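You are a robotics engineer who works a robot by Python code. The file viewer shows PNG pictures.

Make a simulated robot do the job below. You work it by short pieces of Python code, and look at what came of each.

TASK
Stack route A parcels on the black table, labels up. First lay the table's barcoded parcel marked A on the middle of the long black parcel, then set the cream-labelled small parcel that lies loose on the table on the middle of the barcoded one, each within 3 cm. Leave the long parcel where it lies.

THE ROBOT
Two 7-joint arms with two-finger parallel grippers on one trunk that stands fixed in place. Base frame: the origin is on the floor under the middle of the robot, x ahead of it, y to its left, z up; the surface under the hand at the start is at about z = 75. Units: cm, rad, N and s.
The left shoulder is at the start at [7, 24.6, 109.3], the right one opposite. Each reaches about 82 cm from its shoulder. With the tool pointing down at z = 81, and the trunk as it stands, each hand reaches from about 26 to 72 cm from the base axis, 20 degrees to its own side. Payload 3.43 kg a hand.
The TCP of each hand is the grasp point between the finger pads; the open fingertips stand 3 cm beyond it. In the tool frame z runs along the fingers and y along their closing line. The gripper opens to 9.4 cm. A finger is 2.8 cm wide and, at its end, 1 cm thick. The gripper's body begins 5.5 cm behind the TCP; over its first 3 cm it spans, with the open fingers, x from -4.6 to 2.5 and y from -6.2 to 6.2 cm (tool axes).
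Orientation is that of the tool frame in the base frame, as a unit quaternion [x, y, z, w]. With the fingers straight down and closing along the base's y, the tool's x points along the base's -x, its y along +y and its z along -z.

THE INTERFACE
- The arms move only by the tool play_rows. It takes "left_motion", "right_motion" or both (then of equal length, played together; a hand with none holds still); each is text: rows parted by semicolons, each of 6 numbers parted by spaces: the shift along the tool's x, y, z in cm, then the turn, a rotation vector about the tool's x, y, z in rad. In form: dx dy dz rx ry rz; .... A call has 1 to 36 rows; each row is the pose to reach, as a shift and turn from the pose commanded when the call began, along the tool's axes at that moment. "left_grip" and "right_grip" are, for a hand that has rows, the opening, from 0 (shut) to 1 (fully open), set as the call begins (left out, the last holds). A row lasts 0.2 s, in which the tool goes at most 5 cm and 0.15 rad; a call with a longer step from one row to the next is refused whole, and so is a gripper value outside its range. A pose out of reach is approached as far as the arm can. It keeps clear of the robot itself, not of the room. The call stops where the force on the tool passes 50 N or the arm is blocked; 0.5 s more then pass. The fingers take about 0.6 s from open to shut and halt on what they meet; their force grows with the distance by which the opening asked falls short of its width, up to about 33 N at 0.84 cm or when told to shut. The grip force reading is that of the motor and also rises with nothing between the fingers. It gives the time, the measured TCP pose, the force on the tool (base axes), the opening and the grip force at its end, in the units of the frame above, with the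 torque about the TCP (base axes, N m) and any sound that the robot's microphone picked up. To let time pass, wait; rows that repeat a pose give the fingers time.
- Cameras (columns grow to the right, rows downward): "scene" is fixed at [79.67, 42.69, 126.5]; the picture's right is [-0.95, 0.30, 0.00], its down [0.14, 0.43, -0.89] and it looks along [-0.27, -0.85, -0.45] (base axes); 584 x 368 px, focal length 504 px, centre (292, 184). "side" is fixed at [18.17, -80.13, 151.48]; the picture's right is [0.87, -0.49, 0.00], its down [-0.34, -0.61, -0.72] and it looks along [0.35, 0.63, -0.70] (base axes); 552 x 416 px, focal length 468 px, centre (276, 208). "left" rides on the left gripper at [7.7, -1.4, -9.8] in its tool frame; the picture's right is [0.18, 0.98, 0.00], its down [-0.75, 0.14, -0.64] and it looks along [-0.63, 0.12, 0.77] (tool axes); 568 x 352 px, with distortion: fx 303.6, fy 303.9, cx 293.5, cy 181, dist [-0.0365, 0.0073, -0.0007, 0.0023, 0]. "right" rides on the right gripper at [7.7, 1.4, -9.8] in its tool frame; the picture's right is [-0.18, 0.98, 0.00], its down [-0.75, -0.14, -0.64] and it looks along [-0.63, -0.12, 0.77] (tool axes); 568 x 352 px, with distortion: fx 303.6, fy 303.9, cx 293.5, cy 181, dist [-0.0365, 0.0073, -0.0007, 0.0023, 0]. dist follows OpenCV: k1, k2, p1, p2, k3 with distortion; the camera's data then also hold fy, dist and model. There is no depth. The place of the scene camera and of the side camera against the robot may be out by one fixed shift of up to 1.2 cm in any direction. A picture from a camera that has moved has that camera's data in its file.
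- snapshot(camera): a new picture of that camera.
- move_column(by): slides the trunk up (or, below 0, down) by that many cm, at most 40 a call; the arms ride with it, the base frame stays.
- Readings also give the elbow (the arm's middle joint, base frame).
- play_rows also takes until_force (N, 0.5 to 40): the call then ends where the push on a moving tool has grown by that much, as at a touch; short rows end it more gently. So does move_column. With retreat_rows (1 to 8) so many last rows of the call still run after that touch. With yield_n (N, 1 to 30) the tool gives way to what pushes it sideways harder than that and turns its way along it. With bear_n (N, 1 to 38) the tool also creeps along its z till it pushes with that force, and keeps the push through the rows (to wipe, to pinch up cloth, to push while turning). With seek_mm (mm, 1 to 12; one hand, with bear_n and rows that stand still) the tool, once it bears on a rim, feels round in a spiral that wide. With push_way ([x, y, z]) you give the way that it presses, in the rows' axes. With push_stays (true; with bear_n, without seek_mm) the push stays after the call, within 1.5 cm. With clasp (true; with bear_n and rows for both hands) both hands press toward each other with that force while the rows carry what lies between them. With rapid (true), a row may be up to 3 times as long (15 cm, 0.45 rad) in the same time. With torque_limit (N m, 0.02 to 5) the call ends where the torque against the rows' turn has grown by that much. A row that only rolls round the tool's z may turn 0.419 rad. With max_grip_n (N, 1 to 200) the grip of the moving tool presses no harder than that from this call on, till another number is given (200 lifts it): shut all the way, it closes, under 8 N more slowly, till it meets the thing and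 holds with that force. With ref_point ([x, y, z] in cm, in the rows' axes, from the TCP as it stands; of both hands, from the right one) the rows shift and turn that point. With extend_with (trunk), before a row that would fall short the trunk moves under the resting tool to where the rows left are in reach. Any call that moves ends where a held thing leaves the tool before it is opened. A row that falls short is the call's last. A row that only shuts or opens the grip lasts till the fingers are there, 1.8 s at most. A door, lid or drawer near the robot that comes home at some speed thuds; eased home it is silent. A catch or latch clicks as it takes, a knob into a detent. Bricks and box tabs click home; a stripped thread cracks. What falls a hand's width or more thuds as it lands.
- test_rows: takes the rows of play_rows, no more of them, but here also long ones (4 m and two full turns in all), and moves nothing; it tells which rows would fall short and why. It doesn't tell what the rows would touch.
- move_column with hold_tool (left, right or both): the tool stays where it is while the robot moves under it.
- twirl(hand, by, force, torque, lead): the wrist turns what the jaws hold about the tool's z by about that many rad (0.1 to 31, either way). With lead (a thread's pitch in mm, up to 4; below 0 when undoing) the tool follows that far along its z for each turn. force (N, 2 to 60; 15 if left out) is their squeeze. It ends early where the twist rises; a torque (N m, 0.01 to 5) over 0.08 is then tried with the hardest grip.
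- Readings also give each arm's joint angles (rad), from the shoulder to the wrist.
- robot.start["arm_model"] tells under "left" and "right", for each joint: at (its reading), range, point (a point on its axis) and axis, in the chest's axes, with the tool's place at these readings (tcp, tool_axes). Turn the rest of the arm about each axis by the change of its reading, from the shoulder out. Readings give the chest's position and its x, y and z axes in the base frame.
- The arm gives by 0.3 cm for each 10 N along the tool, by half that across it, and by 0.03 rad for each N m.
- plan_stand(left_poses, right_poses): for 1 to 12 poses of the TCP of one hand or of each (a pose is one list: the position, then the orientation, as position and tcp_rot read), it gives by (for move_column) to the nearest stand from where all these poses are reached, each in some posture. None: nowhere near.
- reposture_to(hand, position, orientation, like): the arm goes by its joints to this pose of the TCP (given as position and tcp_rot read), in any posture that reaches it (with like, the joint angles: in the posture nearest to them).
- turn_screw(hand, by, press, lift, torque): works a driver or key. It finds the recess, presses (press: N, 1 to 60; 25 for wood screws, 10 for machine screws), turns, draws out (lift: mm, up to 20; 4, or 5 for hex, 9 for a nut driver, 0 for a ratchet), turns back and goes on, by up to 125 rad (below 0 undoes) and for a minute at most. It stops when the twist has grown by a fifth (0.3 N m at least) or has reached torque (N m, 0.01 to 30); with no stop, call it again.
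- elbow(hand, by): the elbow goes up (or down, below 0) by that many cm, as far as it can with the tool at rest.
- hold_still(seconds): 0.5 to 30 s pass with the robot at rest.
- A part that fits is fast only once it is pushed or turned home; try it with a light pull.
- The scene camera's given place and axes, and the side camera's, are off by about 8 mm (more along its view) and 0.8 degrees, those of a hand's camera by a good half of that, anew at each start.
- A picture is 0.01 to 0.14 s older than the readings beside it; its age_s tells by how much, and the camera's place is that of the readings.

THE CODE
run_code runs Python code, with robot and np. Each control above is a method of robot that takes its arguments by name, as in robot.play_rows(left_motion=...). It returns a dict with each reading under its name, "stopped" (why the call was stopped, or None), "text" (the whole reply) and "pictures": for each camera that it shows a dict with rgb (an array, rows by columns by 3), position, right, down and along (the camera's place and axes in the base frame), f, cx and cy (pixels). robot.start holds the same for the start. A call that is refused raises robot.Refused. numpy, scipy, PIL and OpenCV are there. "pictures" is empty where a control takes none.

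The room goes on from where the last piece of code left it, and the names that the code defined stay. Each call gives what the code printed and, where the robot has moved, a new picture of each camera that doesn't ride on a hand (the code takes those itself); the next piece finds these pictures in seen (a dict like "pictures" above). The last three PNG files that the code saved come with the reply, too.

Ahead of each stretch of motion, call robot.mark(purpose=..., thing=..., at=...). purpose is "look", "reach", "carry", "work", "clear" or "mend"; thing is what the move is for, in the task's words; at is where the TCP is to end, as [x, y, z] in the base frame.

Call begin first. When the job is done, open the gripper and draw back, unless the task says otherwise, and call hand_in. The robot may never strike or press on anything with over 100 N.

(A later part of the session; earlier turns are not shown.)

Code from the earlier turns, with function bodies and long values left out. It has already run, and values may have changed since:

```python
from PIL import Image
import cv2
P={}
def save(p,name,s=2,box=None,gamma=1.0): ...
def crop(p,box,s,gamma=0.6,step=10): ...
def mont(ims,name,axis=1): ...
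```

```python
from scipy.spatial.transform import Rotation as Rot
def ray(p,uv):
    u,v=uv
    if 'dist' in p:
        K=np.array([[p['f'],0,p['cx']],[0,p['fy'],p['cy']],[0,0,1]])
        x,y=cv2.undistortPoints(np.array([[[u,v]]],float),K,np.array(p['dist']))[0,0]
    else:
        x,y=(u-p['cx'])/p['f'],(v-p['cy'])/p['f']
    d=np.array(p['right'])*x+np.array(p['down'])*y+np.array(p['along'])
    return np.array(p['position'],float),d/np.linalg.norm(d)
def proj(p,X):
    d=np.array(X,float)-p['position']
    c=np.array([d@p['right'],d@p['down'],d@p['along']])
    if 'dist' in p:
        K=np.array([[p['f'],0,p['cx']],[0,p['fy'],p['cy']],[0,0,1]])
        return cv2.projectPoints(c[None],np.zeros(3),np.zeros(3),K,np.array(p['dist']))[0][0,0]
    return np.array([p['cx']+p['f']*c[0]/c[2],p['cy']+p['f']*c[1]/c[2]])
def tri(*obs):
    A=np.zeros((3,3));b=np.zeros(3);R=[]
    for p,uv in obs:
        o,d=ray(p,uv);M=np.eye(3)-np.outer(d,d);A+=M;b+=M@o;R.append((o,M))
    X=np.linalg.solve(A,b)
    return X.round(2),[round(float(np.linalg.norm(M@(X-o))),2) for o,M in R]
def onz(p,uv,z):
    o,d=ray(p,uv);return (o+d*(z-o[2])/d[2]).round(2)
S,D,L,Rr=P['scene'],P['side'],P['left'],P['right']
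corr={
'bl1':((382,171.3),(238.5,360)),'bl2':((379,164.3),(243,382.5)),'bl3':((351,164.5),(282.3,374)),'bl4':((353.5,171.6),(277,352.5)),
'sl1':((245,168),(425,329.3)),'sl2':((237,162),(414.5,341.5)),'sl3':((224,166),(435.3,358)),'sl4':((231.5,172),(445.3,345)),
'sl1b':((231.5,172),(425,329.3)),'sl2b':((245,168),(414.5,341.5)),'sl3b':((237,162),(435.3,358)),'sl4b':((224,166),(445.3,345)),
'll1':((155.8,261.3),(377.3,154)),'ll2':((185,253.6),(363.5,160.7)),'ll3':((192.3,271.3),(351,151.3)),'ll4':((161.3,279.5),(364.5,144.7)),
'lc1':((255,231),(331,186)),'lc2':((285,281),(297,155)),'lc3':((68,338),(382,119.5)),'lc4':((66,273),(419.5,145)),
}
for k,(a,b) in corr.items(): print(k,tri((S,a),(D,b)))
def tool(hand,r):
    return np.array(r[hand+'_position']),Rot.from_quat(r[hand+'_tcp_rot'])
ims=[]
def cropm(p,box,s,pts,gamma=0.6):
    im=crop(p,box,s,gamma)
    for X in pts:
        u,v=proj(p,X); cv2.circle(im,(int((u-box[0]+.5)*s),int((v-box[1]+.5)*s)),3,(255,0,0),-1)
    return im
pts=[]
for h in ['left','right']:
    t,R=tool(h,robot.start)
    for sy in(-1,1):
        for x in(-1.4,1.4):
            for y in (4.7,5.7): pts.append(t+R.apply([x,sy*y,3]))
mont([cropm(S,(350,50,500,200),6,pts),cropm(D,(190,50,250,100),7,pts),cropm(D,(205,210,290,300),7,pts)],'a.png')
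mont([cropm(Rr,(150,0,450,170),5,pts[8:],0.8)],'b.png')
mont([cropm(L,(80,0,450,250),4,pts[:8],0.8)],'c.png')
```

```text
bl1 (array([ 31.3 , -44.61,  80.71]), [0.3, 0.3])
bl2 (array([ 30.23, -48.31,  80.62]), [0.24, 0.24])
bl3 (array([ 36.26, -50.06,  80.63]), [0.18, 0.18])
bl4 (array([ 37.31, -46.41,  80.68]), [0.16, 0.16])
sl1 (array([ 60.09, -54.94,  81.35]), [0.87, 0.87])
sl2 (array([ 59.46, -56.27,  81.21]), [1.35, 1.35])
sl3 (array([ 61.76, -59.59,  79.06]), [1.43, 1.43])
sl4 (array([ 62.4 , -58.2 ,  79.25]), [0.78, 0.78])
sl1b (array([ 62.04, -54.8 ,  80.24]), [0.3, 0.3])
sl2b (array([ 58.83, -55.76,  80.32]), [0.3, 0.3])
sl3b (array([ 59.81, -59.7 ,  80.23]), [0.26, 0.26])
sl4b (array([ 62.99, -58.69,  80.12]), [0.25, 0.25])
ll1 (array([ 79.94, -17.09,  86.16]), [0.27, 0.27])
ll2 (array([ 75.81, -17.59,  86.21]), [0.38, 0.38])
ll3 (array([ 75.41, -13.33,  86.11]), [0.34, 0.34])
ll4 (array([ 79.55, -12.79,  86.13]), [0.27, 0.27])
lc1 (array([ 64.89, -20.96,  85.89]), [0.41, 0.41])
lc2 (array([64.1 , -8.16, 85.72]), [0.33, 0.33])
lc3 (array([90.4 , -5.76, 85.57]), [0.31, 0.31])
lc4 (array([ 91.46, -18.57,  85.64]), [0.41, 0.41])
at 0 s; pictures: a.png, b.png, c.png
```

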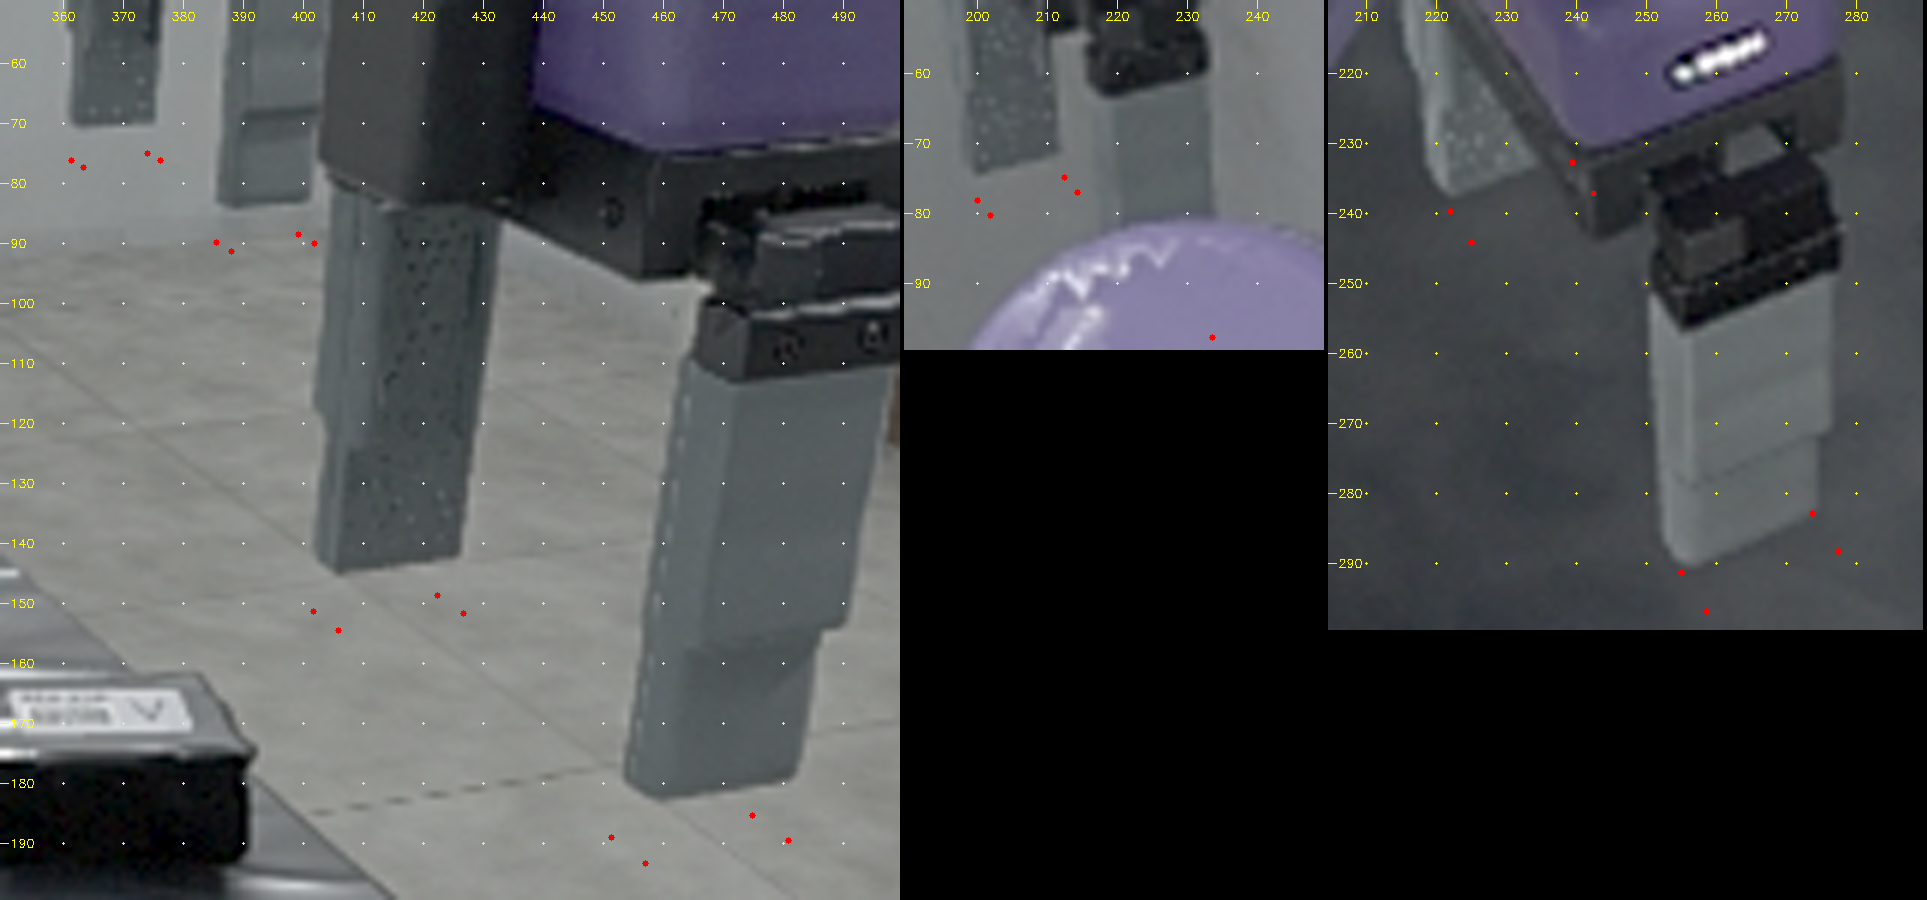

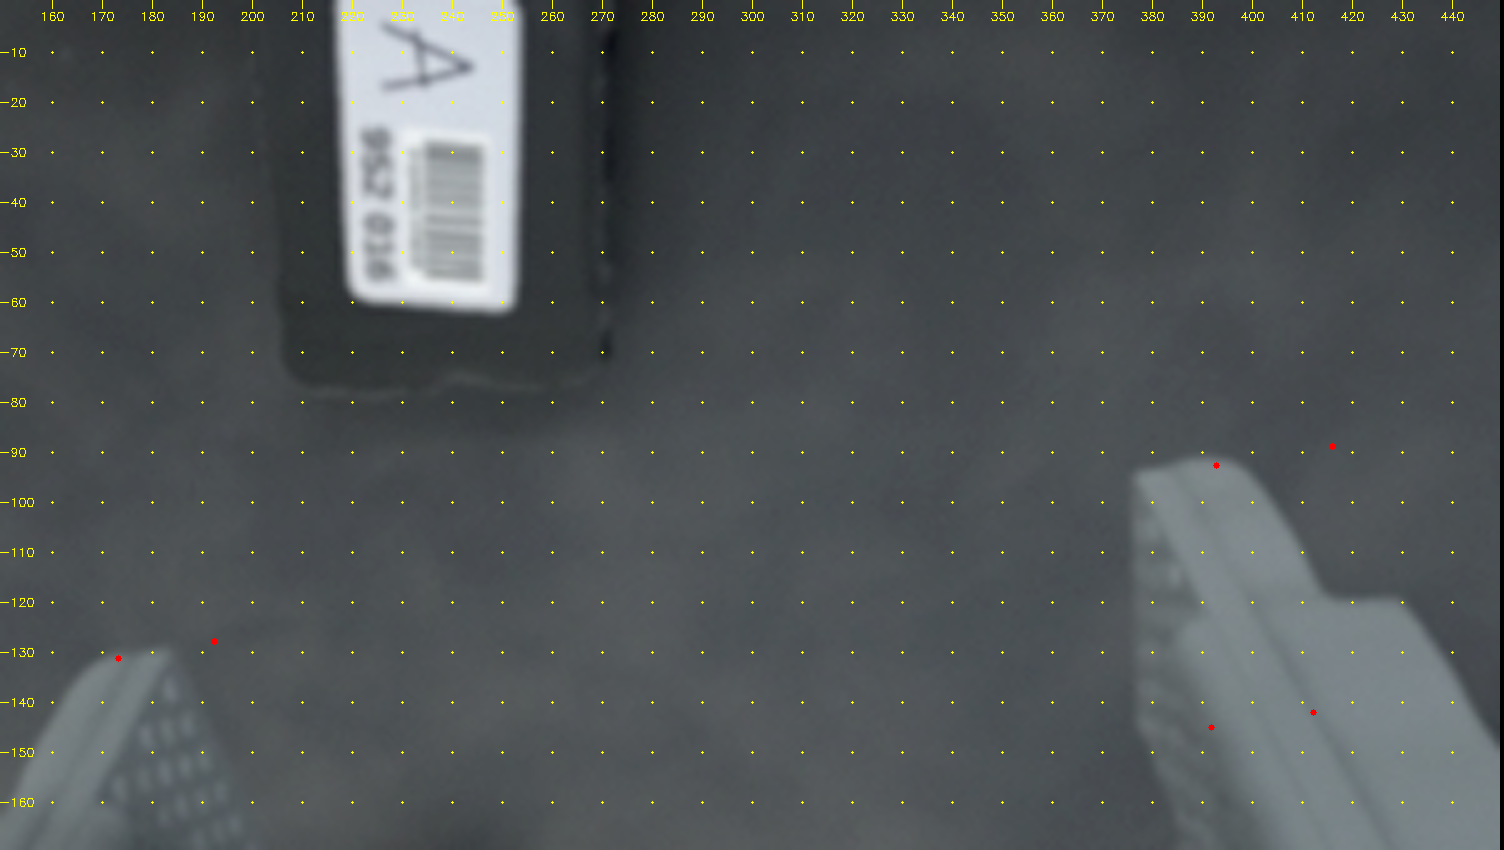

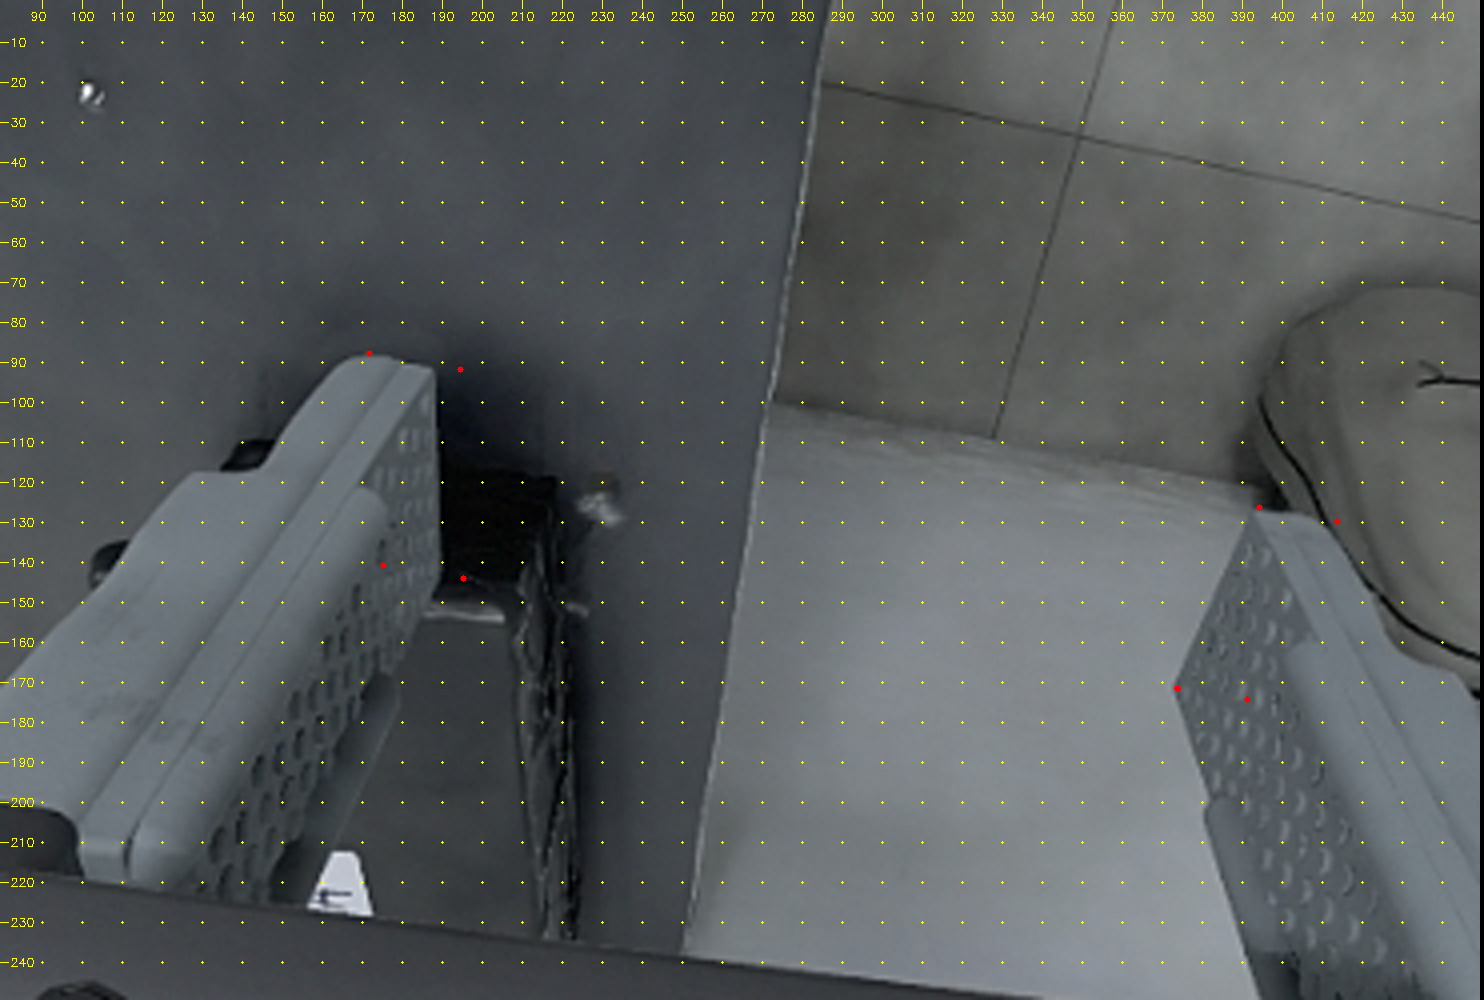

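```python
from scipy.optimize import least_squares
def fp(h,x,y,z=3,r=robot.start):
    t,R=tool(h,r);return t+R.apply([x,y,z])
known=[ # cam name, picture, uv, X, sigma
('scene',S,(405.7,144.8),fp('left',-1.4,-4.7),1),('scene',S,(426.3,142),fp('left',1.4,-4.7),1),
('scene',S,(453.5,179),fp('left',-1.4,4.7),1.5),('scene',S,(459,183),fp('left',-1.4,5.6),1.5),('scene',S,(482,179.3),fp('left',1.4,5.6),1.5),
('scene',S,(362.5,70.7),fp('right',-1.4,-4.7),1),('scene',S,(375.3,69.8),fp('right',1.4,-4.7),1),
('scene',S,(388,84.3),fp('right',-1.4,5.6),1),('scene',S,(401,82.8),fp('right',1.4,5.6),1),
('side',D,(199.7,74.3),fp('left',1.4,4.7),1),('side',D,(211.7,71.2),fp('left',-1.4,4.7),1),
('side',D,(222,237.5),fp('right',1.4,4.7),1),('side',D,(256,290.9),fp('right',1.4,-5.6),1.3),('side',D,(274.3,283.3),fp('right',-1.4,-5.6),1.3),
('right',Rr,(183.8,129.5),fp('right',1.4,-4.7),2),('right',Rr,(376.3,94),fp('right',1.4,4.7),2),('right',Rr,(377,146),fp('right',-1.4,4.7),3),
('left',L,(188,91.5),fp('left',1.4,-4.7),2),('left',L,(189.5,144),fp('left',-1.4,-4.7),2),('left',L,(393,127),fp('left',1.4,4.7),2),('left',L,(373.3,172),fp('left',-1.4,4.7),2),
]
free={}
for k,(a,b) in corr.items():
    if k in('sl1','sl2','sl3','sl4'): continue
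    sg=1.5 if k.startswith('lc') else 0.6
    free[k]=[('scene',S,a,sg),('side',D,b,sg)]
free['bl3'].append(('right',Rr,(219.3,60),0.8)); free['bl4'].append(('right',Rr,(252.5,62.3),0.8))
free['sl1b'].append(('right',Rr,(244,218),0.8)); free['sl2b'].append(('right',Rr,(233,205),0.8)); free['sl3b'].append(('right',Rr,(212,212.7),0.8)); free['sl4b'].append(('right',Rr,(225,225),0.8))
free['ll2'].append(('left',L,(162,212),1)); free['ll3'].append(('left',L,(169,212.5),1)); free['ll2'].pop()
free['dimple']=[('scene',S,(320,265.5),2),('side',D,(291.3,243.2),1.5),('left',L,(102,23),2)]
free['dimple2']=[('scene',S,(283.5,347),2),('left',L,(229.5,125),2)]
names=['scene','side','left','right']
def adj(p,v):
    B=np.array([p['right'],p['down'],p['along']]).T
    B2=B@Rot.from_rotvec(v[3:]).as_matrix()
    q=dict(p);q['position']=np.array(p['position'])+B@v[:3];q['right'],q['down'],q['along']=B2.T
    return q
def bundle():
    global CV,PT
    keys=list(free)
    x0=np.concatenate([np.zeros(24)]+[tri(*[(o[1],o[2]) for o in free[k]])[0] for k in keys])
    sig=np.array([.8,.8,1.0,.01,.01,.01]*2+[.3,.3,.5,.006,.006,.006]*2)
    def res(x):
        cv={n:x[6*i:6*i+6] for i,n in enumerate(names)}
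        r=[x[:24]/sig]
        for n,p,uv,X,s in known: r.append((proj(adj(p,cv[n]),X)-uv)/s)
        for j,k in enumerate(keys):
            for n,p,uv,s in free[k]: r.append((proj(adj(p,cv[n]),x[24+3*j:27+3*j])-uv)/s)
        return np.concatenate(r)
    o=least_squares(res,x0,loss='soft_l1')
    CV={n:o.x[6*i:6*i+6] for i,n in enumerate(names)}
    cov=np.linalg.inv(o.jac.T@o.jac);sd=np.sqrt(np.diag(cov))
    PT={k:o.x[24+3*j:27+3*j] for j,k in enumerate(keys)}
    print('rms',np.sqrt(np.mean(o.fun**2)),'max',np.abs(o.fun).max(),np.abs(o.fun).argmax())
    for n in names: print(n,CV[n].round(3))
    for j,k in enumerate(keys): print(k,PT[k].round(2),sd[24+3*j:27+3*j].round(2))
bundle()
S2,D2,L2,R2=[adj(P[n],CV[n]) for n in names]
zb=np.mean([PT['bl%d'%i][2] for i in range(1,5)])
print('barcode top',[onz(D2,uv,zb-0.2) for uv in [(226.5,355.5),(283.5,342),(298,382),(238,397.5)]])
print('barcode top (scene)',[onz(S2,uv,zb-0.2) for uv in [(392,175),(346.5,176),(340,163.5),(382.5,161.7)]])
print('barcode top (right)',[onz(R2,uv,zb-0.2) for uv in [(206,78),(270,77),(271,5),(202,5)]])
for z in (74.5,75,75.5): print('barcode bottom',z,[onz(S2,uv,z) for uv in [(346,194),(390,193)]],'long',onz(S2,(281,340),z),onz(D2,(298,187),z),onz(D2,(329,216),z))
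zs=np.mean([PT['sl%db'%i][2] for i in range(1,5)])
print('small top',[onz(D2,uv,zs-0.5) for uv in [(404,340),(423,321.5),(448,343),(429.5,364)]])
print('small top (right)',[onz(R2,uv,zs-0.5) for uv in [(209.5,205.5),(238,196),(254,220),(226,228)]])
```

```text
rms 0.4585426708606213 max 1.8499194511484272 18
scene [ 4.370e-01  9.920e-01  1.284e+00  1.000e-03 -3.000e-03  6.000e-03]
side [ 0.003  0.837  0.808 -0.001  0.005 -0.003]
left [ 0.137 -0.025  0.337  0.003  0.002  0.003]
right [ 0.555  0.03  -0.532  0.     0.002  0.006]
bl1 [ 31.44 -44.78  79.53] [0.15 0.16 0.2 ]
bl2 [ 30.38 -48.47  79.43] [0.14 0.17 0.21]
bl3 [ 36.45 -50.28  79.53] [0.13 0.15 0.21]
bl4 [ 37.47 -46.68  79.59] [0.13 0.14 0.21]
sl1b [ 61.98 -55.11  79.31] [0.21 0.2  0.24]
sl2b [ 58.8  -56.03  79.34] [0.19 0.2  0.24]
sl3b [ 59.78 -59.97  79.29] [0.2  0.22 0.25]
sl4b [ 62.98 -58.95  79.22] [0.22 0.22 0.26]
ll1 [ 79.78 -17.59  85.21] [0.27 0.21 0.23]
ll2 [ 75.72 -18.08  85.25] [0.25 0.2  0.22]
ll3 [ 75.32 -13.79  85.15] [0.24 0.17 0.21]
ll4 [ 79.39 -13.3   85.16] [0.27 0.21 0.23]
lc1 [ 64.88 -21.36  84.89] [0.28 0.34 0.28]
lc2 [64.11 -8.57 84.69] [0.26 0.33 0.29]
lc3 [90.22 -6.36 84.63] [0.38 0.36 0.36]
lc4 [ 91.3  -19.14  84.78] [0.38 0.38 0.36]
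dimple [ 53.92 -23.54  74.82] [0.26 0.27 0.35]
dimple2 [65.13 -6.95 75.26] [0.33 0.38 0.52]
barcode top [array([ 30.06, -42.97,  79.32]), array([ 39.47, -45.38,  79.32]), array([ 37.99, -52.54,  79.32]), array([ 28.66, -50.19,  79.32])]
barcode top (scene) [array([ 30.17, -42.87,  79.32]), array([ 39.44, -45.46,  79.32]), array([ 38.26, -51.84,  79.32]), array([ 28.91, -49.74,  79.32])]
barcode top (right) [array([ 38.24, -52.61,  79.32]), array([ 39.6 , -45.24,  79.32]), array([ 32.36, -43.4 ,  79.32]), array([ 30.98, -50.27,  79.32])]
barcode bottom 74.5 [array([ 38.93, -46.41,  74.5 ]), array([ 29.71, -43.83,  74.5 ])] long [64.75 -8.88 74.5 ] [64.84 -8.42 74.5 ] [ 65.89 -20.38  74.5 ]
barcode bottom 75 [array([ 39.33, -45.53,  75.  ]), array([ 30.2 , -42.98,  75.  ])] long [64.89 -8.38 75.  ] [64.53 -8.89 75.  ] [ 65.58 -20.77  75.  ]
barcode bottom 75.5 [array([ 39.73, -44.65,  75.5 ]), array([ 30.69, -42.13,  75.5 ])] long [65.03 -7.87 75.5 ] [64.22 -9.37 75.5 ] [ 65.26 -21.17  75.5 ]
small top [array([ 57.75, -54.74,  78.79]), array([ 63.06, -53.55,  78.79]), array([ 63.91, -58.8 ,  78.79]), array([ 58.53, -60.16,  78.79])]
small top (right) [array([ 58.53, -60.04,  78.79]), array([ 57.4 , -54.82,  78.79]), array([ 63.26, -53.84,  78.79]), array([ 64.3 , -59.21,  78.79])]
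at 0 s; pictures: none, as the robot has not moved
```

```python
R0=Rot.from_quat([0,1,0,0])
def ori(head,tilt):
    return Rot.from_euler('z',head,degrees=True)*Rot.from_euler('y',-tilt,degrees=True)*R0
print(ori(0,30).apply([0,0,1]))
def pose(p,R): return [float(x) for x in list(p)+list(R.as_quat())]
for tilt in (0,15,20,25,30,35,40):
    out=[]
    for p,h in [((34.1,-47.8,78.8),-14.5),((77.6,-13.9,88.9),5),((77.6,-13.9,93),5),((60.9,-56.9,78.8),12),((77.6,-13.9,98),5)]:
        r=robot.plan_stand(right_poses=[pose(p,ori(h,tilt))])
        out.append(r.get('by',r['text']))
    print(tilt,out)
print(r)
am=robot.start['arm_model']['right']
pt=np.array(am['point']);print(np.linalg.norm(pt[3]-pt[1]),np.linalg.norm(pt[5]-pt[3]),np.linalg.norm(np.array(am['tcp'])-pt[5]))
```

```text
[ 0.5        0.        -0.8660254]
0 [0.0, None, None, None, None]
15 [0.0, None, None, -10.0, None]
20 [0.0, None, None, -10.0, None]
25 [0.0, None, None, -10.0, None]
30 [0.0, None, None, -10.0, None]
35 [0.0, None, None, -10.0, None]
40 [0.0, 0.0, 0.0, -10.0, 0.0]
{'stopped': None, 'text': 'by: 0.0', 'by': 0.0, 'pictures': {}}
29.104070162092444 33.582683037541834 19.00001315789018
at 0 s; pictures: scene, side
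```

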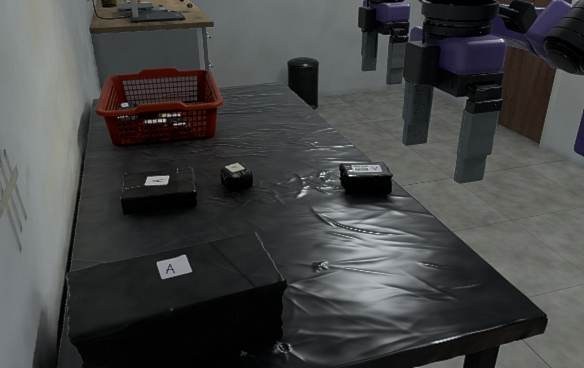

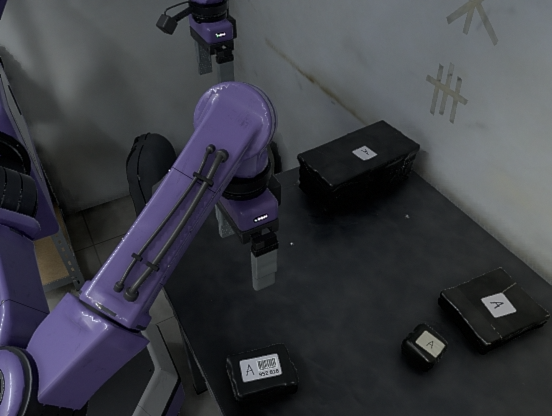

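```python
cmd_p,cmd_R=tool('right',robot.start)
def rows_of(poses,p0=None,Rc=None):
    p0=cmd_p if p0 is None else p0; Rc=cmd_R if Rc is None else Rc
    out=[]
    for p,R in poses:
        d=Rc.inv().apply(np.array(p,float)-p0); rv=(Rc.inv()*R).as_rotvec()
        out.append(' '.join('%.4f'%x for x in list(d)+list(rv)))
    return '; '.join(out)
for tilt in (36,37,38,39,40):
    print(tilt,[robot.plan_stand(right_poses=[pose((77.6,-13.9,z),ori(h,tilt))])['by'] for z in (88.9,93,98) for h in (5,9)])
for tilt in (38,40,42):
    seq=[((34.1,-47.8,86),-14.5),((34.1,-47.8,78.8),-14.5),((38,-45,94),-10),((77.6,-13.9,94),5),((77.6,-13.9,88.9),5),((72,-14.4,96),5),((60.9,-56.9,88),12),((60.9,-56.9,78.8),12),((60.9,-56.9,90),12),((77.6,-13.9,98),5),((77.6,-13.9,93),5)]
    r=robot.test_rows(right_motion=rows_of([(p,ori(h,tilt)) for p,h in seq]))
    print(tilt,r['text'])
print(r.keys())
```

```text
36 [None, None, None, None, None, None]
37 [None, None, None, None, None, None]
38 [None, None, None, None, None, None]
39 [None, None, 0.0, 0.0, None, None]
40 [0.0, 0.0, 0.0, 0.0, 0.0, 0.0]
38 right hand would fall short: row 2, 3, 4, 5, 6, 7, 10, 11 (row 2: joint 2, 7 at its end (1 is at the shoulder); short by 7.1 cm and 0.0 rad; another posture of the arm reaches the last pose; with extend_with the robot looks for a place from which the rows are in reach)
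40 right hand would fall short: row 1, 2, 3, 4, 5, 6, 7, 10, 11 (row 1: joint 2, 7 at its end (1 is at the shoulder); short by 0.7 cm and 0.035 rad; another posture of the arm reaches the last pose; with extend_with the robot looks for a place from which the rows are in reach)
42 right hand would fall short: row 1, 2, 3, 4, 5, 6, 7, 10, 11 (row 1: joint 2, 4, 7 at its end (1 is at the shoulder); short by 1.1 cm and 0.052 rad; another posture of the arm reaches the last pose; with extend_with the robot looks for a place from which the rows are in reach)
dict_keys(['stopped', 'text', 'right hand would fall short', 'pictures'])
at 0 s; pictures: scene, side
```

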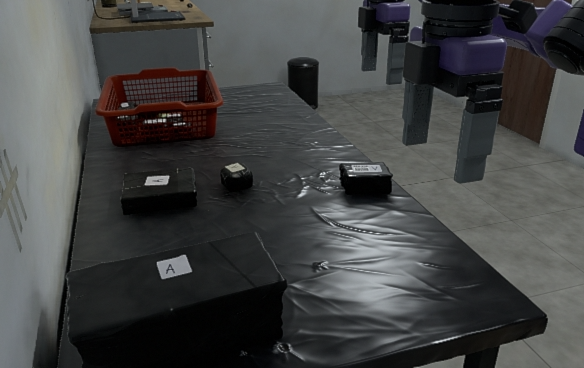

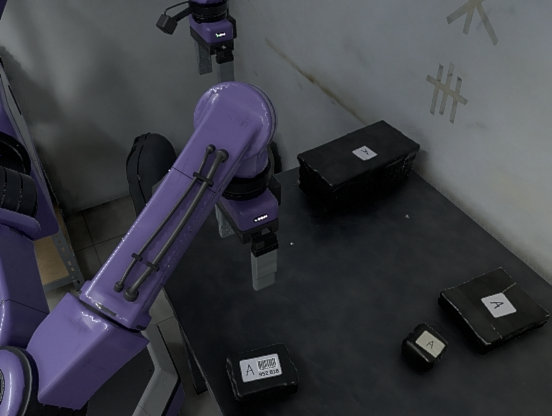

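```python
AM=robot.start['arm_model']
def fk(q,hand='right',cz=109.4,full=False):
    am=AM[hand];pts=np.array(am['point']);ax=np.array(am['axis']);ax=ax/np.linalg.norm(ax,axis=1)[:,None]
    R=np.eye(3);t=np.array([-0.02,0.11,cz]);J=[];PP=[]
    for i in range(7):
        a=R@ax[i];p=R@pts[i]+t;J.append(a);PP.append(p)
        Ri=Rot.from_rotvec(a*(q[i]-am['at'][i])).as_matrix()
        R=Ri@R;t=Ri@(t-p)+p
    tcp=R@np.array(am['tcp'])+t;Rt=R@np.array(am['tool_axes']).T
    if full: return tcp,Rt,np.array(J),np.array(PP)
    return tcp,Rt
def ik(p,Rd,q0,hand='right',cz=109.4,it=100,marg=0.03):
    rg=np.array(AM[hand]['range']);q=np.array(q0,float);Rm=Rd.as_matrix()
    for k in range(it):
        tcp,Rt,A,PP=fk(q,hand,cz,True)
        e=np.concatenate([(np.array(p)-tcp)/30,Rot.from_matrix(Rm@Rt.T).as_rotvec()])
        if np.linalg.norm(e)<1e-4: break
        J=np.vstack([np.cross(A,tcp-PP).T/30,A.T])
        act=np.ones(7,bool)
        for _ in range(3):
            Ja=J*act
            dq=Ja.T@np.linalg.solve(Ja@Ja.T+1e-3*np.eye(6),e)
            bad=((q<=rg[:,0]+marg+1e-6)&(dq<0))|((q>=rg[:,1]-marg-1e-6)&(dq>0))
            if not bad.any(): break
            act&=~bad
        dq*=min(1,0.4/max(1e-9,np.abs(dq).max()))
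        q=np.clip(q+dq,rg[:,0]+marg,rg[:,1]-marg)
    return q,np.linalg.norm(e)
q0=np.array(robot.start['right_joint angles'])
print(fk(q0))
rg=np.array(AM['right']['range'])
rng=np.random.default_rng(0)
def sols(p,R,n=60,cz=109.4,hand='right'):
    out=[]
    for i in range(n):
        q,e=ik(p,R,rng.uniform(rg[:,0],rg[:,1]),hand,cz=cz,it=60)
        if e<1e-3: out.append(q)
    return out
np.set_printoptions(suppress=True,linewidth=160)
for nm,p,h in [('pick1',(34.1,-47.8,78.8),-14.5),('place1',(77.6,-13.9,88.9),5),('pick2',(60.9,-56.9,78.8),12),('pick2b',(60.9,-56.9,78.8),-78)]:
    ss=sols(p,ori(h,41));print(nm,len(ss))
    for q in sorted(ss,key=lambda q:(q[5]>0,q[2]))[::2]:
        print('  ',q.round(2),'elbow',fk(q,full=True)[3][3].round(0),'margin',np.minimum(q-rg[:,0],rg[:,1]-q).min().round(2))
```

```text
(array([ 34.82702251, -42.08417477, 104.0005158 ]), array([[-9.99998477e-01, -7.38346841e-04,  1.65862165e-03],
       [-7.38431421e-04,  1.00000020e+00,  2.50892473e-04],
       [-1.65880569e-03,  2.49668080e-04, -9.99999218e-01]]))
pick1 42
   [-1.1   0.66 -2.4   2.34 -2.22 -0.95  0.67] elbow [-11. -44.  98.] margin 0.05
   [-0.23 -0.22 -2.26  2.34 -2.17 -1.72 -0.04] elbow [  2. -20.  81.] margin 0.17
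   [ 2.83  0.83 -0.84  2.34  2.78 -0.7   2.96] elbow [ 14. -47. 126.] margin 0.04
   [ 2.57  0.65 -0.74  2.34  2.72 -0.85 -2.97] elbow [ 21. -44. 127.] margin 0.03
   [ 2.13  0.18 -0.72  2.34  2.83 -1.26 -2.3 ] elbow [ 32. -32. 122.] margin 0.03
   [ 2.27  0.34 -0.7   2.34  2.76 -1.13 -2.51] elbow [ 29. -36. 125.] margin 0.1
   [ 1.1   2.07  1.3   2.34 -2.7  -0.57  1.49] elbow [ -4. -51. 114.] margin 0.16
   [ 0.86  2.05  1.48  2.34 -2.83 -0.54  1.69] elbow [ -1. -52. 116.] margin 0.03
   [-0.2   2.24  2.24  2.34  2.83 -0.65  2.8 ] elbow [ 12. -49. 125.] margin 0.03
   [-0.2   2.24  2.24  2.34  2.83 -0.65  2.8 ] elbow [ 12. -49. 125.] margin 0.03
   [-0.21  2.25  2.24  2.34  2.83 -0.65  2.81] elbow [ 12. -49. 125.] margin 0.03
   [-0.57  2.49  2.4   2.34  2.72 -0.85 -2.97] elbow [ 21. -44. 127.] margin 0.03
   [-0.54  0.08 -2.4   2.34  0.17  1.47  2.5 ] elbow [ -6. -29.  84.] margin 0.17
   [-0.15 -0.28 -2.21  2.34 -0.14  1.77  1.95] elbow [  5. -19.  81.] margin 0.12
   [ 1.5  -0.37 -1.02  2.34 -0.95  1.76  0.61] elbow [ 35. -16. 106.] margin 0.03
   [ 1.52 -0.36 -1.01  2.34 -0.96  1.75  0.6 ] elbow [ 35. -17. 106.] margin 0.04
   [ 2.79  0.81 -0.82  2.34 -0.75  0.72 -0.5 ] elbow [ 15. -47. 126.] margin 0.17
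   [ 2.09  0.13 -0.73  2.34 -1.02  1.31  0.18] elbow [ 33. -30. 122.] margin 0.17
   [ 1.73  2.26  0.88  2.34  0.4   0.76 -2.59] elbow [ -9. -48. 105.] margin 0.17
   [ 1.11  2.07  1.3   2.34  0.16  0.57 -1.95] elbow [ -4. -51. 114.] margin 0.17
   [-0.4   2.36  2.34  2.34 -0.77  0.74 -0.46] elbow [ 16. -46. 126.] margin 0.17
place1 31
   [ 1.89 -0.37 -0.41  0.85  0.91 -0.49 -0.17] elbow [ 34. -15. 115.] margin 0.03
   [ 1.89 -0.37 -0.41  0.85  0.89 -0.49 -0.17] elbow [ 34. -15. 115.] margin 0.03
   [ 1.92 -0.24 -0.13  0.85  0.36 -0.42  0.07] elbow [ 34. -18. 116.] margin 0.16
   [ 1.92 -0.11  0.13  0.85 -0.2  -0.43  0.39] elbow [ 35. -21. 117.] margin 0.29
   [ 1.92 -0.07  0.22  0.85 -0.37 -0.44  0.48] elbow [ 35. -22. 116.] margin 0.33
   [ 1.75  0.2   0.9   0.85 -1.27 -0.71  0.88] elbow [ 36. -28. 113.] margin 0.6
   [ 1.49  0.3   1.51  0.85 -1.72 -0.99  0.91] elbow [ 35. -30. 107.] margin 0.7
   [ 1.2   0.21  2.21  0.85 -2.16 -1.23  0.79] elbow [ 34. -28. 101.] margin 0.36
   [ 1.17  0.19  2.26  0.85 -2.2  -1.25  0.77] elbow [ 34. -28. 100.] margin 0.3
   [ 1.84  0.1   0.62  0.85  1.86  0.58 -2.65] elbow [ 36. -26. 115.] margin 0.35
   [ 1.83  0.11  0.64  0.85  1.83  0.59 -2.64] elbow [ 36. -26. 115.] margin 0.36
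   [ 1.71  0.22  0.99  0.85  1.39  0.76 -2.63] elbow [ 36. -29. 112.] margin 0.37
   [ 1.69  0.24  1.05  0.85  1.34  0.78 -2.64] elbow [ 36. -29. 111.] margin 0.36
   [ 1.44  0.3   1.63  0.85  0.79  1.03 -2.79] elbow [ 35. -30. 106.] margin 0.21
   [ 1.25  0.24  2.07  0.85  0.41  1.19 -2.97] elbow [ 35. -29. 102.] margin 0.03
   [ 1.25  0.24  2.08  0.85  0.41  1.19 -2.97] elbow [ 35. -29. 102.] margin 0.03
pick2 38
   [ 0.8   0.21 -2.17  1.06 -2.51 -1.69 -0.66] elbow [ 28. -33.  91.] margin 0.35
   [ 0.99  0.12 -1.88  1.06 -2.82 -1.68 -0.84] elbow [ 31. -31.  95.] margin 0.04
   [ 1.72  0.31 -0.77  1.06  2.13 -1.12 -1.55] elbow [ 34. -35. 111.] margin 0.71
   [ 1.95  0.75 -0.11  1.06  1.08 -0.64 -1.57] elbow [ 28. -44. 114.] margin 1.02
   [ 1.73  1.15  0.75  1.06 -0.31 -0.53 -0.85] elbow [ 21. -50. 109.] margin 1.03
   [ 1.62  1.18  0.93  1.06 -0.47 -0.56 -0.75] elbow [ 20. -50. 108.] margin 1.03
   [ 1.45  1.22  1.2   1.06 -0.66 -0.6  -0.64] elbow [ 19. -51. 107.] margin 1.03
   [ 1.07  1.23  1.76  1.06 -0.94 -0.71 -0.5 ] elbow [ 18. -51. 104.] margin 0.81
   [ 0.72  1.17  2.31  1.06 -1.18 -0.85 -0.39] elbow [ 17. -50. 101.] margin 0.25
   [ 0.6   1.11  2.54  1.06 -1.29 -0.93 -0.36] elbow [ 17. -50.  99.] margin 0.03
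   [ 0.99  0.12 -1.88  1.06 -0.7   1.68  1.28] elbow [ 31. -31.  95.] margin 0.53
   [ 1.22  0.09 -1.55  1.06 -1.    1.59  1.13] elbow [ 34. -30.  99.] margin 0.49
   [ 1.29  0.1  -1.43  1.06 -1.09  1.54  1.09] elbow [ 34. -30. 101.] margin 0.5
   [1.83 1.09 0.53 1.06 2.83 0.5  1.88] elbow [ 22. -49. 111.] margin 0.03
   [1.83 1.09 0.55 1.06 2.81 0.51 1.89] elbow [ 22. -49. 111.] margin 0.05
   [1.82 1.09 0.56 1.06 2.8  0.51 1.9 ] elbow [ 22. -49. 111.] margin 0.06
   [1.08 1.23 1.74 1.06 1.85 0.71 2.28] elbow [ 18. -51. 104.] margin 0.73
   [0.62 1.12 2.49 1.06 1.4  0.91 2.29] elbow [ 17. -50.  99.] margin 0.08
   [0.6  1.11 2.53 1.06 1.37 0.93 2.29] elbow [ 17. -50.  99.] margin 0.04
pick2b 25
   [ 0.84  0.   -2.4   1.01  2.5  -1.38  1.22] elbow [ 30. -27.  92.] margin 0.16
   [ 1.3  -0.18 -1.51  1.01  1.49 -0.87  0.99] elbow [ 35. -22. 101.] margin 0.22
   [ 1.84  0.5   0.14  1.01 -1.12 -0.92  2.11] elbow [ 32. -38. 113.] margin 0.89
   [ 1.73  0.74  0.62  1.01 -1.47 -1.18  2.19] elbow [ 30. -43. 111.] margin 0.81
   [ 1.11  0.89  1.86  1.01 -2.03 -1.59  2.11] elbow [ 26. -45. 101.] margin 0.71
   [ 1.39 -0.17 -1.34  1.01 -2.29  0.78 -2.53] elbow [ 35. -22. 104.] margin 0.23
   [ 1.5  -0.13 -1.13  1.01 -2.54  0.69 -2.4 ] elbow [ 36. -23. 106.] margin 0.27
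   [ 1.59 -0.08 -0.94  1.01 -2.83  0.62 -2.24] elbow [ 36. -25. 108.] margin 0.03
   [ 1.83  0.29 -0.21  1.01  2.05  0.73 -1.58] elbow [ 34. -33. 114.] margin 0.69
   [ 1.83  0.57  0.26  1.01  1.39  0.99 -1.52] elbow [ 32. -39. 113.] margin 0.97
   [ 1.49  0.87  1.16  1.01  0.61  1.4  -1.75] elbow [ 27. -45. 107.] margin 0.98
   [ 1.34  0.9   1.43  1.01  0.43  1.48 -1.84] elbow [ 27. -45. 104.] margin 0.98
   [ 0.79  0.73  2.53  1.01 -0.32  1.72 -2.24] elbow [ 25. -43.  95.] margin 0.03
at 0 s; pictures: none, as the robot has not moved
```

```python
def oriF(head,tilt,roll=-180): return ori(head,tilt)*Rot.from_euler('z',roll,degrees=True)
def sm(s): s=np.clip(s,0,1); return s*s*(3-2*s)
def trap(s,a=0.2):
    s=np.clip(s,0,1);v=1/(1-a)
    return v*s*s/(2*a) if s<a else (1-v*(1-s)**2/(2*a) if s>1-a else v*(s-a/2))
def hd(h): return np.array([np.cos(np.radians(h)),np.sin(np.radians(h)),0])
print('flat parcel',[onz(D2,uv,79) for uv in [(441,294),(500,268),(550,315),(485,346)]])
print('basket',[onz(S2,uv,75) for uv in [(115,145),(213,137)]],'table edge',[onz(S2,uv,75) for uv in [(546,316),(283,83),(57,366),(93,100)]])
T=41
Cb=np.array([34.15,-47.8,78.75]);Hb=-14.5
G1=Cb-0.6*hd(Hb)
PRE1=G1+np.array([0,0,6.5])+0.5*hd(Hb)
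N=29
path1=[]
for i in range(1,N+1):
    s=i/N
    u=sm(s);
    path1.append((cmd_p+(PRE1-cmd_p)*trap(s,0.25),oriF(Hb*u,35*trap(s,0.25),-180*trap(s,0.2))))
def steps(path,p0=None,Rc=None):
    p0=cmd_p if p0 is None else p0; Rc=cmd_R if Rc is None else Rc
    a=[];b=[]
    for p,R in path:
        a.append(np.linalg.norm(p-p0));b.append((Rc.inv()*R).magnitude());p0,Rc=p,R
    return round(max(a),2),round(max(b),3)
print(steps(path1))
def sim(path,q,every=3):
    for i,(p,R) in enumerate(path):
        q,e=ik(p,R,q)
        if i%every==0 or i==len(path)-1 or e>1e-3: print(i,q.round(2),round(e,4),fk(q,full=True)[3][3].round(0))
    return q
q=sim(path1+[(G1,oriF(Hb,T))],q0)
print(robot.test_rows(right_motion=rows_of(path1+[(G1,oriF(Hb,T))]))['text'])
Cl=np.array([77.63,-13.86,0]);Hl=4.8
G2=np.array([60.85,-56.85,78.7])-0.6*hd(12)
PL=Cl-0.6*hd(Hl)
Z=lambda z:np.array([0,0,z])
rest=[(G1,Hb),(G1+Z(3)+hd(Hb),Hb),(np.array([42,-44,90]),-10),(np.array([58,-29,94]),-2),(PL+Z(92),Hl),(PL+Z(88.5),Hl),(PL+Z(95)-3*hd(Hl),Hl),(np.array([66,-35,95]),8),(G2+Z(7),12),(G2,12),(G2+Z(8),12),(np.array([67,-35,97]),8),(PL+Z(97),Hl),(PL+Z(93),Hl),(PL+Z(102)-6*hd(Hl),Hl)]
print(robot.test_rows(right_motion=rows_of(path1[1::3]+[(p,oriF(h,T)) for p,h in rest]))['text'])
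```

```text
flat parcel [array([ 69.83, -50.8 ,  79.  ]), array([ 84.16, -51.78,  79.  ]), array([ 83.61, -63.57,  79.  ]), array([ 68.83, -62.3 ,  79.  ])]
basket [array([ 86.42, -90.86,  75.  ]), array([ 60.66, -88.35,  75.  ])] table edge [array([26.89, -1.04, 75.  ]), array([  26.3, -135.6,   75. ]), array([ 93.86, -12.92,  75.  ]), array([  93.39, -135.97,   75.  ])]
(np.float64(0.89), 0.13)
0 [2.32 1.7  1.29 2.13 0.61 2.68 2.48] 0.0 [  7. -54. 108.]
3 [2.31 1.74 1.28 2.15 0.64 2.61 2.36] 0.0 [  6. -54. 107.]
6 [2.29 1.82 1.27 2.21 0.68 2.46 2.09] 0.0 [  4. -53. 106.]
9 [2.26 1.93 1.25 2.27 0.7  2.28 1.79] 0.0 [  2. -53. 104.]
12 [2.22 2.04 1.23 2.33 0.71 2.1  1.47] 0.0 [ -1. -52. 102.]
15 [2.16 2.14 1.2  2.38 0.7  1.9  1.16] 0.0 [ -4. -50. 101.]
18 [2.09 2.23 1.16 2.41 0.69 1.7  0.84] 0.0 [ -6. -49. 101.]
21 [2.02 2.31 1.11 2.43 0.66 1.47 0.54] 0.0 [ -8. -48. 101.]
24 [1.95 2.34 1.07 2.43 0.64 1.28 0.27] 0.0 [-10. -47. 101.]
27 [1.91 2.35 1.05 2.43 0.62 1.19 0.15] 0.0 [-10. -47. 102.]
29 [1.96 2.44 0.77 2.36 0.43 0.89 0.26] 0.0 [-11. -45. 100.]
every row is in reach
right hand would fall short: row 15, 16, 17, 18, 19, 20, 21, 22, 23, 24, 25 (row 15: joint 3, 7 at its end (1 is at the shoulder); short by 10.1 cm and 2.566 rad; another posture of the arm reaches the last pose; with extend_with the robot looks for a place from which the rows are in reach)
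at 0 s; pictures: scene, side
```

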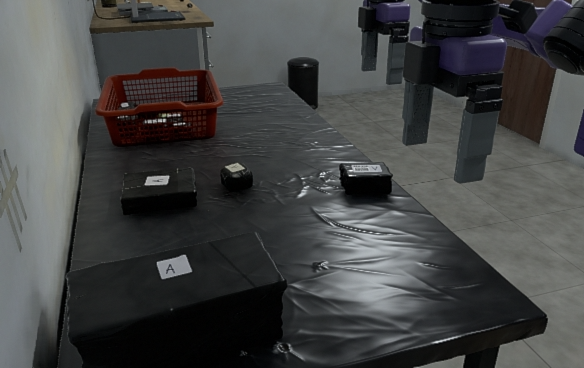

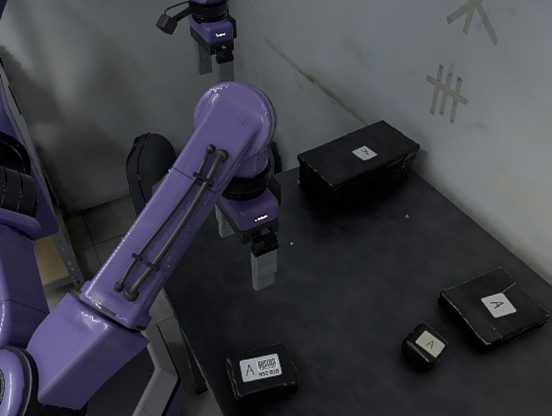

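```python
def rows_of(poses,p0=None,Rc=None):
    p0=cmd_p if p0 is None else p0; Rc=cmd_R if Rc is None else Rc
    out=[];last=np.zeros(3)
    for p,R in poses:
        d=Rc.inv().apply(np.array(p,float)-p0); rv=(Rc.inv()*R).as_rotvec()
        n=np.linalg.norm(rv)
        if n>2:
            alt=rv*(1-2*np.pi/n)
            if np.linalg.norm(alt-last)<np.linalg.norm(rv-last): rv=alt
        last=rv
        out.append(' '.join('%.4f'%x for x in list(d)+list(rv)))
    return '; '.join(out)
for TT in (40,41,43):
    print(TT,robot.test_rows(right_motion=rows_of(path1[1::3]+[(p,oriF(h,TT)) for p,h in rest]))['text'])
dense=[]
for (a,ha),(b,hb) in zip(rest[:-1],rest[1:]):
    for s in np.linspace(0,1,7)[1:]: dense.append((a+(b-a)*s,oriF(ha+(hb-ha)*s,T)))
sim(dense,q,6)
```

```text
40 every row is in reach
41 every row is in reach
43 every row is in reach
0 [1.95 2.43 0.79 2.36 0.44 0.9  0.25] 0.0 [-11. -45. 100.]
6 [1.96 2.35 0.89 2.4  0.5  1.02 0.25] 0.0 [-10. -47. 101.]
12 [2.12 1.92 0.94 2.35 0.56 1.25 0.4 ] 0.0001 [  1. -53. 104.]
18 [2.07 0.98 0.94 1.88 0.84 1.02 0.86] 0.0 [ 24. -47. 117.]
24 [1.71 0.29 1.13 0.92 1.24 0.87 0.5 ] 0.0 [ 35. -30. 112.]
30 [1.69 0.3  1.12 0.96 1.2  0.84 0.56] 0.0 [ 35. -31. 112.]
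36 [1.87 0.52 1.09 1.28 1.16 0.91 0.6 ] 0.0001 [ 33. -37. 116.]
42 [1.97 1.13 1.01 1.57 1.31 0.8  0.13] 0.0 [ 21. -50. 114.]
48 [ 1.69  1.31  1.08  1.19  1.99  0.7  -0.82] 0.0 [ 17. -52. 109.]
54 [ 1.55  1.25  1.11  1.12  2.16  0.6  -0.92] 0.0 [ 18. -51. 108.]
60 [ 1.84  1.32  1.03  1.32  1.77  0.74 -0.57] 0.0 [ 17. -52. 111.]
66 [2.01 0.91 1.01 1.48 1.3  0.86 0.29] 0.0001 [ 26. -46. 116.]
72 [1.82 0.28 1.09 0.93 1.33 0.92 0.44] 0.0 [ 35. -30. 115.]
78 [1.82 0.32 1.07 1.02 1.29 0.89 0.52] 0.0 [ 35. -31. 115.]
83 [2.04 0.46 1.05 1.33 1.25 1.01 0.59] 0.0 [ 32. -35. 120.]
at 0 s; pictures: scene, side
```

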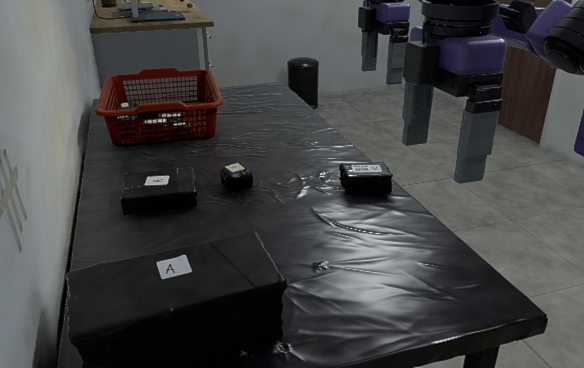

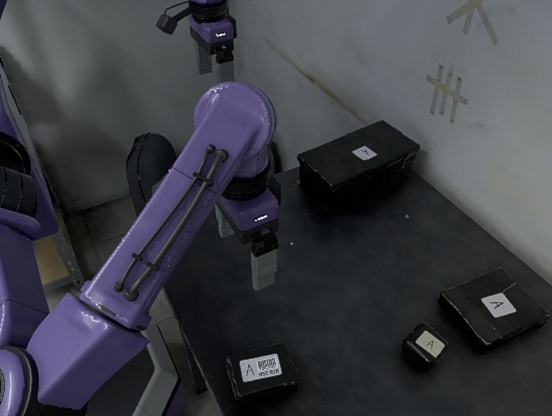

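```python
def play(path,**kw):
    global cmd_p,cmd_R,last
    r=robot.play_rows(right_motion=rows_of(path),**kw)
    last=r
    mp,mR=tool('right',r)
    if r['stopped'] is None: cmd_p,cmd_R=np.array(path[-1][0],float),path[-1][1]
    else: cmd_p,cmd_R=mp,mR
    print('\n'.join(l for l in r['text'].split('\n') if not l.startswith('left_')))
    print('err',(mp-path[-1][0]).round(2),(mR*path[-1][1].inv()).as_rotvec().round(3))
    return r
robot.mark(purpose='reach',thing='barcoded parcel marked A',at=[float(x) for x in G1])
r=play(path1,right_grip=1.0)
H1=robot.snapshot(camera='right')['pictures']['right']
H1a=adj(H1,CV['right'])
mont([cropm(H1a,(0,0,568,352),3,[PT['bl%d'%i] for i in range(1,5)],0.7)],'a.png')
```

```text
clock: 6.3
right_position: [34.0, -47.72, 85.14]
right_tcp_rot: [0.945, -0.124, 0.3, 0.038]
right_contact_force: [0.1, -0.2, 0.2]
right_ft_torque: [0.03, 0.03, 0.0]
right_finger_gap: 9.4
right_finger_force: 0.1
right_joint angles: [1.904, 2.353, 1.047, 2.433, 0.616, 1.185, 0.154]
right_elbow: [-10.05, -47.09, 101.83]
right joints allow a turn about the tool's z of: [3.142, -5.76]
trunk travel left (down, up): [-67.3, 16.7]
chest position: [-0.02, 0.11, 109.39]
chest axes: [[1.0, 0.0, -0.0001], [0.0, 1.0, 0.0002], [0.0001, -0.0002, 1.0]]
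err [-0.05  0.05 -0.11] [ 0.002 -0.004 -0.007]
at 6 s; pictures: scene, side, a.png
```

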